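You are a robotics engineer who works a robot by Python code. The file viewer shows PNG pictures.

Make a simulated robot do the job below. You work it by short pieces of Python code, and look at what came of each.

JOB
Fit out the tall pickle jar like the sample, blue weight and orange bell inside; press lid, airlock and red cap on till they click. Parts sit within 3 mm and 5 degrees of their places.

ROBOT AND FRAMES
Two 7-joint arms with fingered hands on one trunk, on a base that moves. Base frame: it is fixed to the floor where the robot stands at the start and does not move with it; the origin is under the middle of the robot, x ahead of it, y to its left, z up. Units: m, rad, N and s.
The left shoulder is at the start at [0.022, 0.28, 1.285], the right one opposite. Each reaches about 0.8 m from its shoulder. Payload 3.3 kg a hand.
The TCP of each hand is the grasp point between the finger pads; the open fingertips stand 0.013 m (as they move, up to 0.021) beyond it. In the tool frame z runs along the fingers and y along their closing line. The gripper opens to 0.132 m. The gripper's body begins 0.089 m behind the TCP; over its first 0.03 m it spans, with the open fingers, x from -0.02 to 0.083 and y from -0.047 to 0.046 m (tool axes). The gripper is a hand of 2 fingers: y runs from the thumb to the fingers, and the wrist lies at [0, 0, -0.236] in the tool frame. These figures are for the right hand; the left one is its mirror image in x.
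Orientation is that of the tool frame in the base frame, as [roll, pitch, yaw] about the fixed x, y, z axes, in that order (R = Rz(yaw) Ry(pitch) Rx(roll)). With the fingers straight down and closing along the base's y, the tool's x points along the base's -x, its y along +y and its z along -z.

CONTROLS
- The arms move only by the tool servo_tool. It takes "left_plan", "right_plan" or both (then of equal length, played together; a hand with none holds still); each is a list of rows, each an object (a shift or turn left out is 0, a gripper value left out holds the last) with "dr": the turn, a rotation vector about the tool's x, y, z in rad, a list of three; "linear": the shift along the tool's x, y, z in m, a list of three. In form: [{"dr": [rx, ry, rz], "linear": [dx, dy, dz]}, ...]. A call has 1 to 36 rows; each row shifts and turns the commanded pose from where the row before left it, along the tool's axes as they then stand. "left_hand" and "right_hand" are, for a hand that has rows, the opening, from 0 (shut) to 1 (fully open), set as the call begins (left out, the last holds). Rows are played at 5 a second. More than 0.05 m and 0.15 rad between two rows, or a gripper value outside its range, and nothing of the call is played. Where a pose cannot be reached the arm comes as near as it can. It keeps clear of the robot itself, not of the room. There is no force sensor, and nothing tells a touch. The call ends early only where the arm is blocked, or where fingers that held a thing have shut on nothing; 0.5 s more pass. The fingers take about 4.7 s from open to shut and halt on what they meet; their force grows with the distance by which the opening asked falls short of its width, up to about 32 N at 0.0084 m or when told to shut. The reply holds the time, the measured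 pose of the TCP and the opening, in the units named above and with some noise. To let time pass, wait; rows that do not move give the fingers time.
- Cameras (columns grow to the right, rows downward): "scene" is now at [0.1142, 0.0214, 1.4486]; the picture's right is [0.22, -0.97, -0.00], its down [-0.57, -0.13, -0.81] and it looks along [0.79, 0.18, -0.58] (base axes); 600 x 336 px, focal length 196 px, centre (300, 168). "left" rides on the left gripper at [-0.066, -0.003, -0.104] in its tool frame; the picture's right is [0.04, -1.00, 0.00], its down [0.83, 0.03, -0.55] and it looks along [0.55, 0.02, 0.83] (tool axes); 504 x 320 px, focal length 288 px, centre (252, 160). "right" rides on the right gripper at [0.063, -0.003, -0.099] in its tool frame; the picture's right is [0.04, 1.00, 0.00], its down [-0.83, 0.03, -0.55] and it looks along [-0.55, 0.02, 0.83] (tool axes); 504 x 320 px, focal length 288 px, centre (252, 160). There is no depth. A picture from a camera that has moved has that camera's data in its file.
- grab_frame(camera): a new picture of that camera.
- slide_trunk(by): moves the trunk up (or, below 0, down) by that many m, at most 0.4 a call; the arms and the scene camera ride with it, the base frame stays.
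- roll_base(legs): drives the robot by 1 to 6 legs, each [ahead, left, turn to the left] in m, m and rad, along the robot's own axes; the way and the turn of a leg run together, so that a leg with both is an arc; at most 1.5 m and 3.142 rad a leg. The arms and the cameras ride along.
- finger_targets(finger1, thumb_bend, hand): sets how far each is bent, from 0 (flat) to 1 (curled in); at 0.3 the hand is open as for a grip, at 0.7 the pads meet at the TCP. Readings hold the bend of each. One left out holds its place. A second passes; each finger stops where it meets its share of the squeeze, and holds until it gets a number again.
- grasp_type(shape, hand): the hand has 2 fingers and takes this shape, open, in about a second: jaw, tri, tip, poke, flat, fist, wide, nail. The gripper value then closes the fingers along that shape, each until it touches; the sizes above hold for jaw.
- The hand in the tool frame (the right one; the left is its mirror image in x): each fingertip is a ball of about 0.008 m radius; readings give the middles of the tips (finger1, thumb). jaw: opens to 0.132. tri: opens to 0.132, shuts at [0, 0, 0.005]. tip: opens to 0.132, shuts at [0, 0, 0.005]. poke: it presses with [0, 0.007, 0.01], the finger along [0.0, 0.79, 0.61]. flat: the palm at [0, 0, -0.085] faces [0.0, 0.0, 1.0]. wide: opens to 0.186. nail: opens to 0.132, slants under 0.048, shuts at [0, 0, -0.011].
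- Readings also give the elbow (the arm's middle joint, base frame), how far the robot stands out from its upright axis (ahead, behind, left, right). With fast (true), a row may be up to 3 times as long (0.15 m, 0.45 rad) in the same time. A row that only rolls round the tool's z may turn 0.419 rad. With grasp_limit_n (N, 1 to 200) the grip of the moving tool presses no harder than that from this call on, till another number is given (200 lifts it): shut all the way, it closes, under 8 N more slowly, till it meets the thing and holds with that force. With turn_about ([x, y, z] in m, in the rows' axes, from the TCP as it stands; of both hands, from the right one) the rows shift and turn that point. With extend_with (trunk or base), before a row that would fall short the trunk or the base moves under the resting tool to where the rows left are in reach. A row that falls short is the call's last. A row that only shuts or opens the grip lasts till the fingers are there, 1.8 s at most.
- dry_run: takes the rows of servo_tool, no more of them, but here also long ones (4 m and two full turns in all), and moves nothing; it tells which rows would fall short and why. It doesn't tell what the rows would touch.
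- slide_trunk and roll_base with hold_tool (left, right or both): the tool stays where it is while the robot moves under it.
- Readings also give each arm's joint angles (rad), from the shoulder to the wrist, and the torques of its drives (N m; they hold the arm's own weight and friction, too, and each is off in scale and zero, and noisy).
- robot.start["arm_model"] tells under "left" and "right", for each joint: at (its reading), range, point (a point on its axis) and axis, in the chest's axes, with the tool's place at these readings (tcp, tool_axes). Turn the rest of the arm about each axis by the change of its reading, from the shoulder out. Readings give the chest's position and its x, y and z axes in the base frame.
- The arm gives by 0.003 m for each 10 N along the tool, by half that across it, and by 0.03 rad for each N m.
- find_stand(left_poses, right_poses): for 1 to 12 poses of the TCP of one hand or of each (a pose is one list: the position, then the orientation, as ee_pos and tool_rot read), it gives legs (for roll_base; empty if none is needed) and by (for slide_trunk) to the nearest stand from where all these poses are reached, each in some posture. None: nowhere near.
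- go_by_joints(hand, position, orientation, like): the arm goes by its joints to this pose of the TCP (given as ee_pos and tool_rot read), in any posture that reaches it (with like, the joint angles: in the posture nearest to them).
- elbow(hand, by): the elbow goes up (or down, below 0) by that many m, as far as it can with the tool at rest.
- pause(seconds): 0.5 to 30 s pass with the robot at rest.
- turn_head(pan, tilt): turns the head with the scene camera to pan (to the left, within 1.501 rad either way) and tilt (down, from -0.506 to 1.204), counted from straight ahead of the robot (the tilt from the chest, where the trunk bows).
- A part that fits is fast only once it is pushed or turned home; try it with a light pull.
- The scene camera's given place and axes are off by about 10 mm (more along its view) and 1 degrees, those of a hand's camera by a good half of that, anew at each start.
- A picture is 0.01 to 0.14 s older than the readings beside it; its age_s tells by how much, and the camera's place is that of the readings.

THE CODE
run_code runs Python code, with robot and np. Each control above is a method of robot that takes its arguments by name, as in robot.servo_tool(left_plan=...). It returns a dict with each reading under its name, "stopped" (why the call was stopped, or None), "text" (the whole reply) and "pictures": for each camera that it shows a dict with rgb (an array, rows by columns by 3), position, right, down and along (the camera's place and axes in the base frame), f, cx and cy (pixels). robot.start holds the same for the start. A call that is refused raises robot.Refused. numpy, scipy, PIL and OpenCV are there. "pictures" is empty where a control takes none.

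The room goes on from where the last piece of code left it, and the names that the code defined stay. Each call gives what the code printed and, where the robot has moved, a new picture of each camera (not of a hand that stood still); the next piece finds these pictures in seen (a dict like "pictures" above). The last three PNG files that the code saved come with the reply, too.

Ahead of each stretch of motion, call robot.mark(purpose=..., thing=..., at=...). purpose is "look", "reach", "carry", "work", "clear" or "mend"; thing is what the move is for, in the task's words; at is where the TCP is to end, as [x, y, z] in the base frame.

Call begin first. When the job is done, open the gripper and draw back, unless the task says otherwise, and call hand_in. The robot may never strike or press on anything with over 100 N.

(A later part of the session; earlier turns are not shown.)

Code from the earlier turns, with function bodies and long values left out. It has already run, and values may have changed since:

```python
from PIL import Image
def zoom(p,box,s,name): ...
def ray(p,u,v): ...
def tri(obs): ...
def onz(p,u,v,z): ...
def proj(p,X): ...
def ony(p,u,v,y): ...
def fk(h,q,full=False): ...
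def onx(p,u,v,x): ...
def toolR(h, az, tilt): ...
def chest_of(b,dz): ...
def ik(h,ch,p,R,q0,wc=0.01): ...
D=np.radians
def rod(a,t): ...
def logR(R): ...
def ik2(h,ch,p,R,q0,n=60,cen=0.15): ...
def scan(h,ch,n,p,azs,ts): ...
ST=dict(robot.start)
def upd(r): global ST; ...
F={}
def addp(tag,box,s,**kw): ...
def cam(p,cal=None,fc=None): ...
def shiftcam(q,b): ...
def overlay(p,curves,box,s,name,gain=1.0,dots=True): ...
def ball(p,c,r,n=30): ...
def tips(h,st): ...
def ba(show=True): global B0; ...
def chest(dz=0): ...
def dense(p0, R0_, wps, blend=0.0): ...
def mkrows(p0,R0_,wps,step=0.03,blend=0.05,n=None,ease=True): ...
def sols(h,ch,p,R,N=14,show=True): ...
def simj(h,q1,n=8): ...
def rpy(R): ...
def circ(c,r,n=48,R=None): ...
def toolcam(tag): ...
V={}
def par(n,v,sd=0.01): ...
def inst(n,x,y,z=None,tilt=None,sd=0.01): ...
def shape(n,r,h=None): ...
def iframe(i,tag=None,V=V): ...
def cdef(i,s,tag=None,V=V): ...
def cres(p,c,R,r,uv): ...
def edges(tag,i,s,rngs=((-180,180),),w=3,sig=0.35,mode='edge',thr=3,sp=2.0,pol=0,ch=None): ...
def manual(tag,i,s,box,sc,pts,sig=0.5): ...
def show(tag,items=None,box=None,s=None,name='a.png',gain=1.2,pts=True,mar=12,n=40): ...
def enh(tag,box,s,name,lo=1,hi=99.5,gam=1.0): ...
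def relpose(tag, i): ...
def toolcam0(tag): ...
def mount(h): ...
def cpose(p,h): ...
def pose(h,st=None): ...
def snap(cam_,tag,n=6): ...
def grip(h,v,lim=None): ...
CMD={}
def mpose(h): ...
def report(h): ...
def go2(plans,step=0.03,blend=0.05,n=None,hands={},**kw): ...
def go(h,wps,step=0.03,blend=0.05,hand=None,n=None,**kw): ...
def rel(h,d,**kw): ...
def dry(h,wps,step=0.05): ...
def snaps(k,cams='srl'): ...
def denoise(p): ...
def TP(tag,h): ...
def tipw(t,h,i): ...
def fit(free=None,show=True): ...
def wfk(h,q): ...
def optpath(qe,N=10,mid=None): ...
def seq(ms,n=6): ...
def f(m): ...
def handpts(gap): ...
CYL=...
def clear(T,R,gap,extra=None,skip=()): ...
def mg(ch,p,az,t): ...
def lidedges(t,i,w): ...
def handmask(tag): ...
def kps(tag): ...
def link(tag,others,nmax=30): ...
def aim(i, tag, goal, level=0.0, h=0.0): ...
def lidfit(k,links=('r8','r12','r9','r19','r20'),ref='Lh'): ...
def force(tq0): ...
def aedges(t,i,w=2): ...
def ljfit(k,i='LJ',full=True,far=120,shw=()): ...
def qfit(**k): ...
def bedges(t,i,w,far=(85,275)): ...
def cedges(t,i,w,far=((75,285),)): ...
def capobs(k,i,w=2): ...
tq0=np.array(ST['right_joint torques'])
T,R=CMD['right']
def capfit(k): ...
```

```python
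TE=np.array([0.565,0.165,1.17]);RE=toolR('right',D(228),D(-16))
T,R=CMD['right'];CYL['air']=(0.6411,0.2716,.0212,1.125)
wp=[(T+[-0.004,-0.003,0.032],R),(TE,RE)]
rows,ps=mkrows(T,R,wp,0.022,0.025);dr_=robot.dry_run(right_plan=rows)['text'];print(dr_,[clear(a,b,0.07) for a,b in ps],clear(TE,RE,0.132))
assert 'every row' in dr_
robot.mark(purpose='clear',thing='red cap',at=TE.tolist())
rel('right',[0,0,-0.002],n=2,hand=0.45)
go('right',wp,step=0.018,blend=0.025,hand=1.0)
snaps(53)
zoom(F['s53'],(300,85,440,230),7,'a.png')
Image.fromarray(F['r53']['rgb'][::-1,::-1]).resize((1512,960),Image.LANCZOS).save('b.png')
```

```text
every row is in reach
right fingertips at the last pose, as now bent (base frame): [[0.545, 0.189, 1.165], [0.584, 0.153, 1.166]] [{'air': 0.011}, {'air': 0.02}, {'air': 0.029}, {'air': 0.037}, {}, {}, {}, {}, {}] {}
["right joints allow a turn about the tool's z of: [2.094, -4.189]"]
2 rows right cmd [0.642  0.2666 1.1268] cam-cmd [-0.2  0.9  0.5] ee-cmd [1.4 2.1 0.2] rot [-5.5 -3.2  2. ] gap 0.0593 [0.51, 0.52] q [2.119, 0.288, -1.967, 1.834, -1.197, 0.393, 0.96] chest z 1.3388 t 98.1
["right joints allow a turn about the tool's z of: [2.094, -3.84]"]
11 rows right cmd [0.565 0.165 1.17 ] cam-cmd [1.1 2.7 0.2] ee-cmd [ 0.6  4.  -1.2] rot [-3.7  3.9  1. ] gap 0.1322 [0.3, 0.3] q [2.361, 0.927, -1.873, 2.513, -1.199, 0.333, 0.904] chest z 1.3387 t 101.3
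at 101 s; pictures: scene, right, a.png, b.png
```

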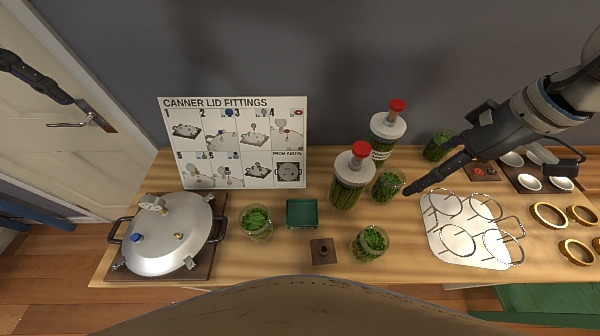

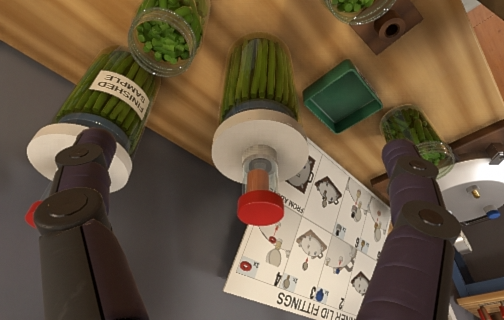

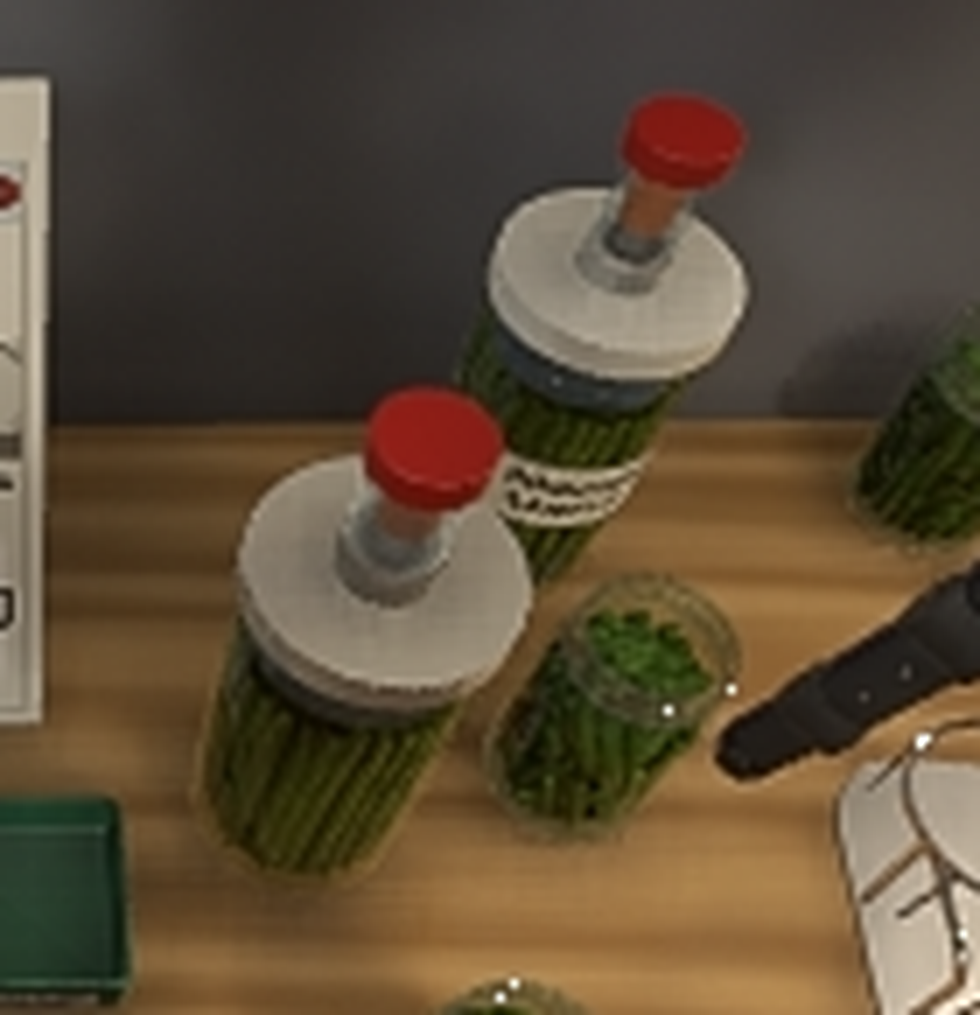

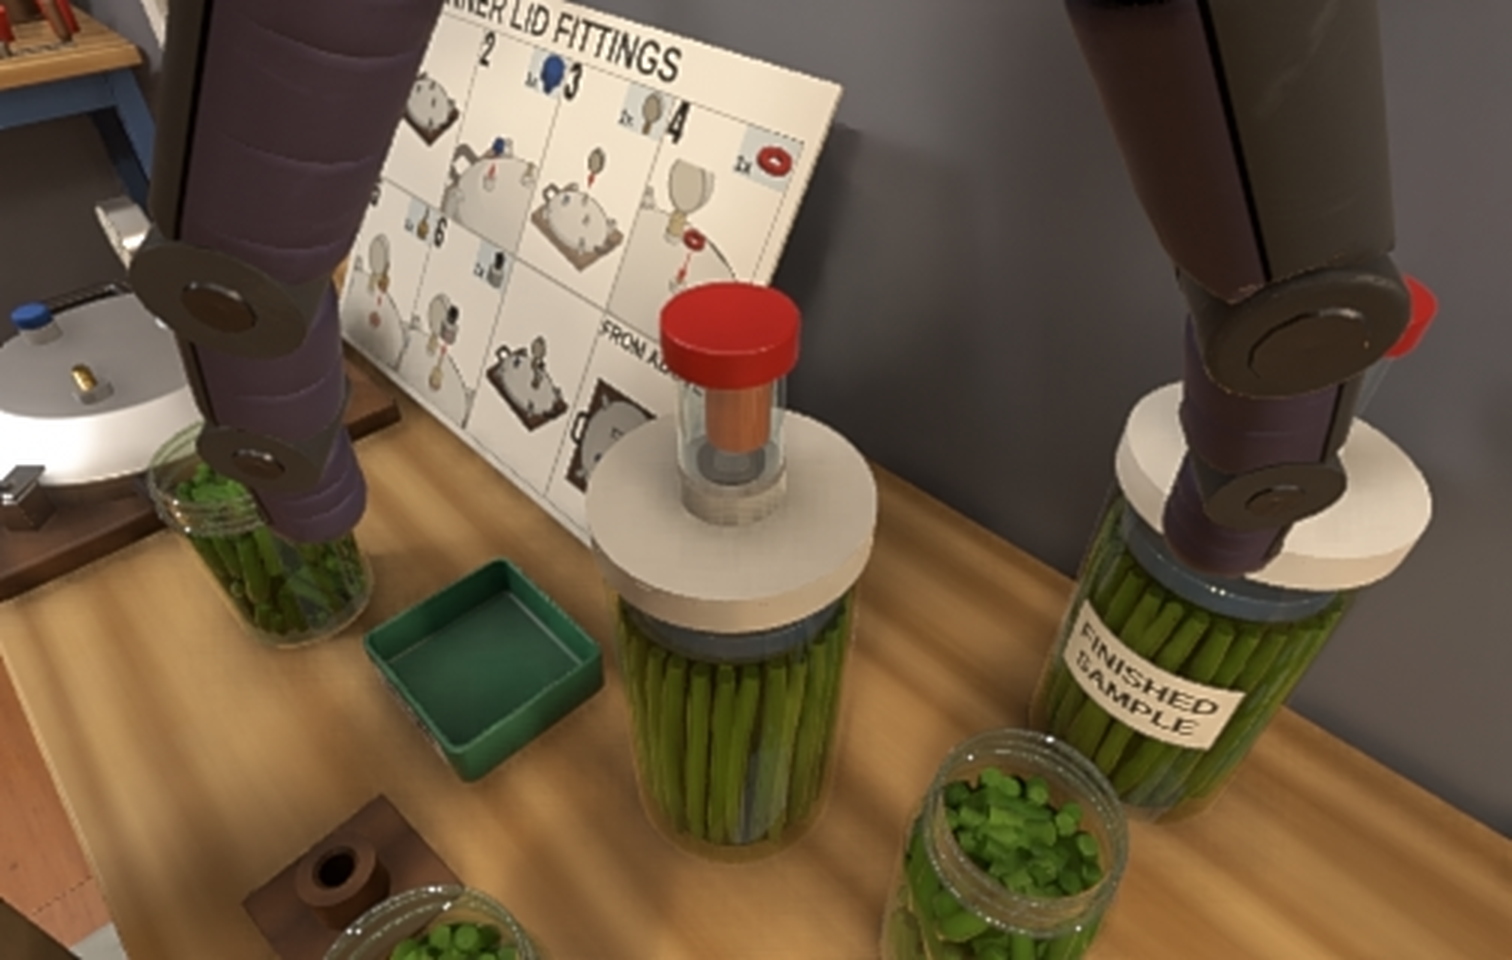

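```python
ljfit(53,far=110);RD=[1,-.6,-.4]
inst('CF',V['C52.x'],V['C52.y'],V['C52.z'],0.05);inst('BF',V['BJ.x'],V['BJ.y'],V['BJ.z']);par('BF.z',V['BJ.z'],0.0005);inst('WF',V['W2.x'],V['W2.y'],V['W2.z']);par('WF.z',V['SW.z'],0.0005)
for w in(3,1.5):
    for t in('r53','s53'):
        edges(t,'CF','ct',[(85,275)],w,ch=RD,pol=-1,sp=1);edges(t,'CF','cb',[(-80,80)],w,ch=RD,pol=-1,sp=1);edges(t,'BF','eb',[(-85,85)],min(w,2),ch=[1,-.5,-.5],pol=-1,sp=1)
        edges(t,'WF','wb',[(-55,50)],1.5,ch=[0,-.5,1],pol=-1)
    fit(['CF.','BF.','WF.'],w<2)
ax=iframe('LJ')[0]
for n,s in(('CF','SC'),('BF','SB'),('WF','SW'),('W2','SW'),('LJ','SL')):
    d=iframe(n)[0]-ax;print(n,'off axis mm',np.round(d[:2]*1000,1),round(np.hypot(*d[:2])*1000,2),'height vs sample mm',round((V[n+'.z']-V[s+'.z'])*1000,1),'tilt deg',round(np.degrees(np.arccos(iframe(n)[1][2,2])),1))
print('jar',(iframe('J')[0]-ax)[:2]*1000)
show('r53',box=(205,85,315,235),s=7,gain=1.3)
```

```text
r53 linked 16 left/right 4 1
LJ [0.6411 0.2716 1.0368] {'ltr': 0.15, 'lbr': 0.08, 'lts': 0.05, 'lbs': 0.08} tcp-cmd [ 0.0005  0.002  -0.0011]
CF.x 0.6412(0.2); CF.y 0.2712(0.2); CF.z 1.1116(0.2); CF.a -0.0056(7.3); CF.b 0.0022(8.0); BF.x 0.6424(0.3); BF.y 0.2695(0.3); BF.z 1.0795(0.3); WF.x 0.6437(0.3); WF.y 0.2708(0.3); WF.z 1.0063(0.4)
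res r53/CF/ct:0.11 r53/CF/cb:0.10 r53/BF/eb:0.11 r53/WF/wb:0.29 s53/CF/ct:0.07 s53/CF/cb:0.24 s53/BF/eb:0.15 s53/WF/wb:1.00
CF off axis mm [ 0.1 -0.4] 0.42 height vs sample mm 0.2 tilt deg 0.3
BF off axis mm [ 1.3 -2.2] 2.57 height vs sample mm 0.2 tilt deg 0.0
WF off axis mm [ 2.6 -0.9] 2.75 height vs sample mm -0.1 tilt deg 0.0
W2 off axis mm [ 2.  -0.4] 2.08 height vs sample mm 0.5 tilt deg 0.4
LJ off axis mm [0. 0.] 0.0 height vs sample mm -0.3 tilt deg 0.0
jar [-0.1861 -0.354 ]
a.png r53 (205, 85, 315, 235) 7
at 101 s; pictures: a.png
```

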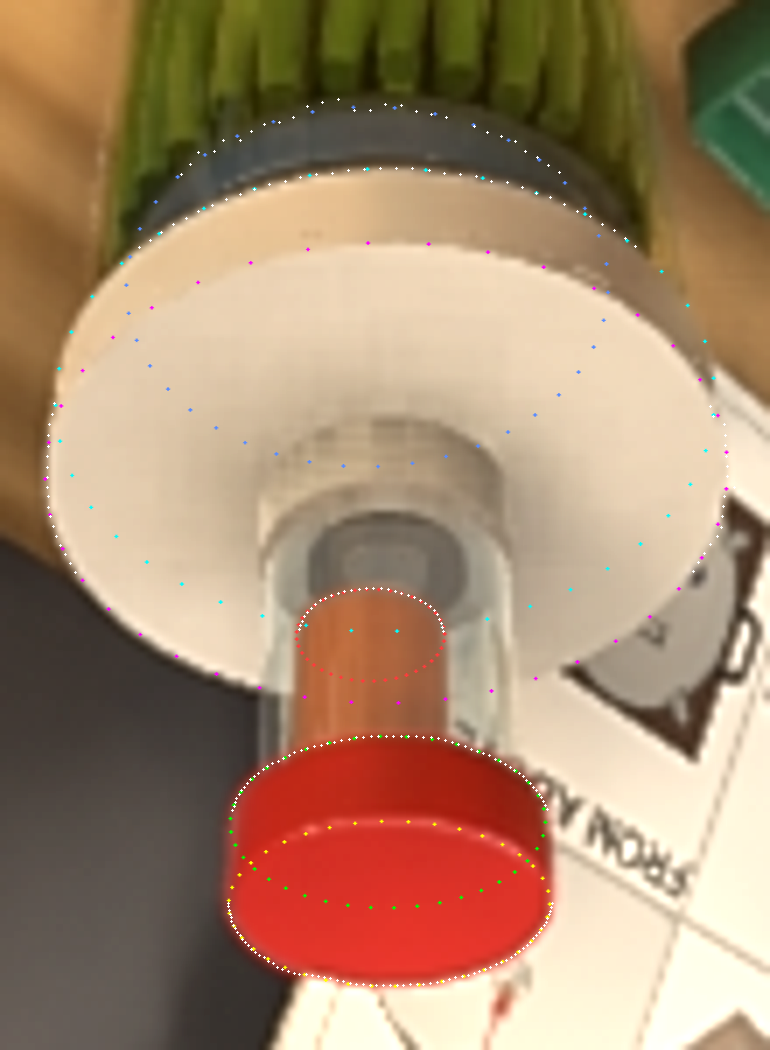

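Request:
hand_in()

```text
Handed in.
```

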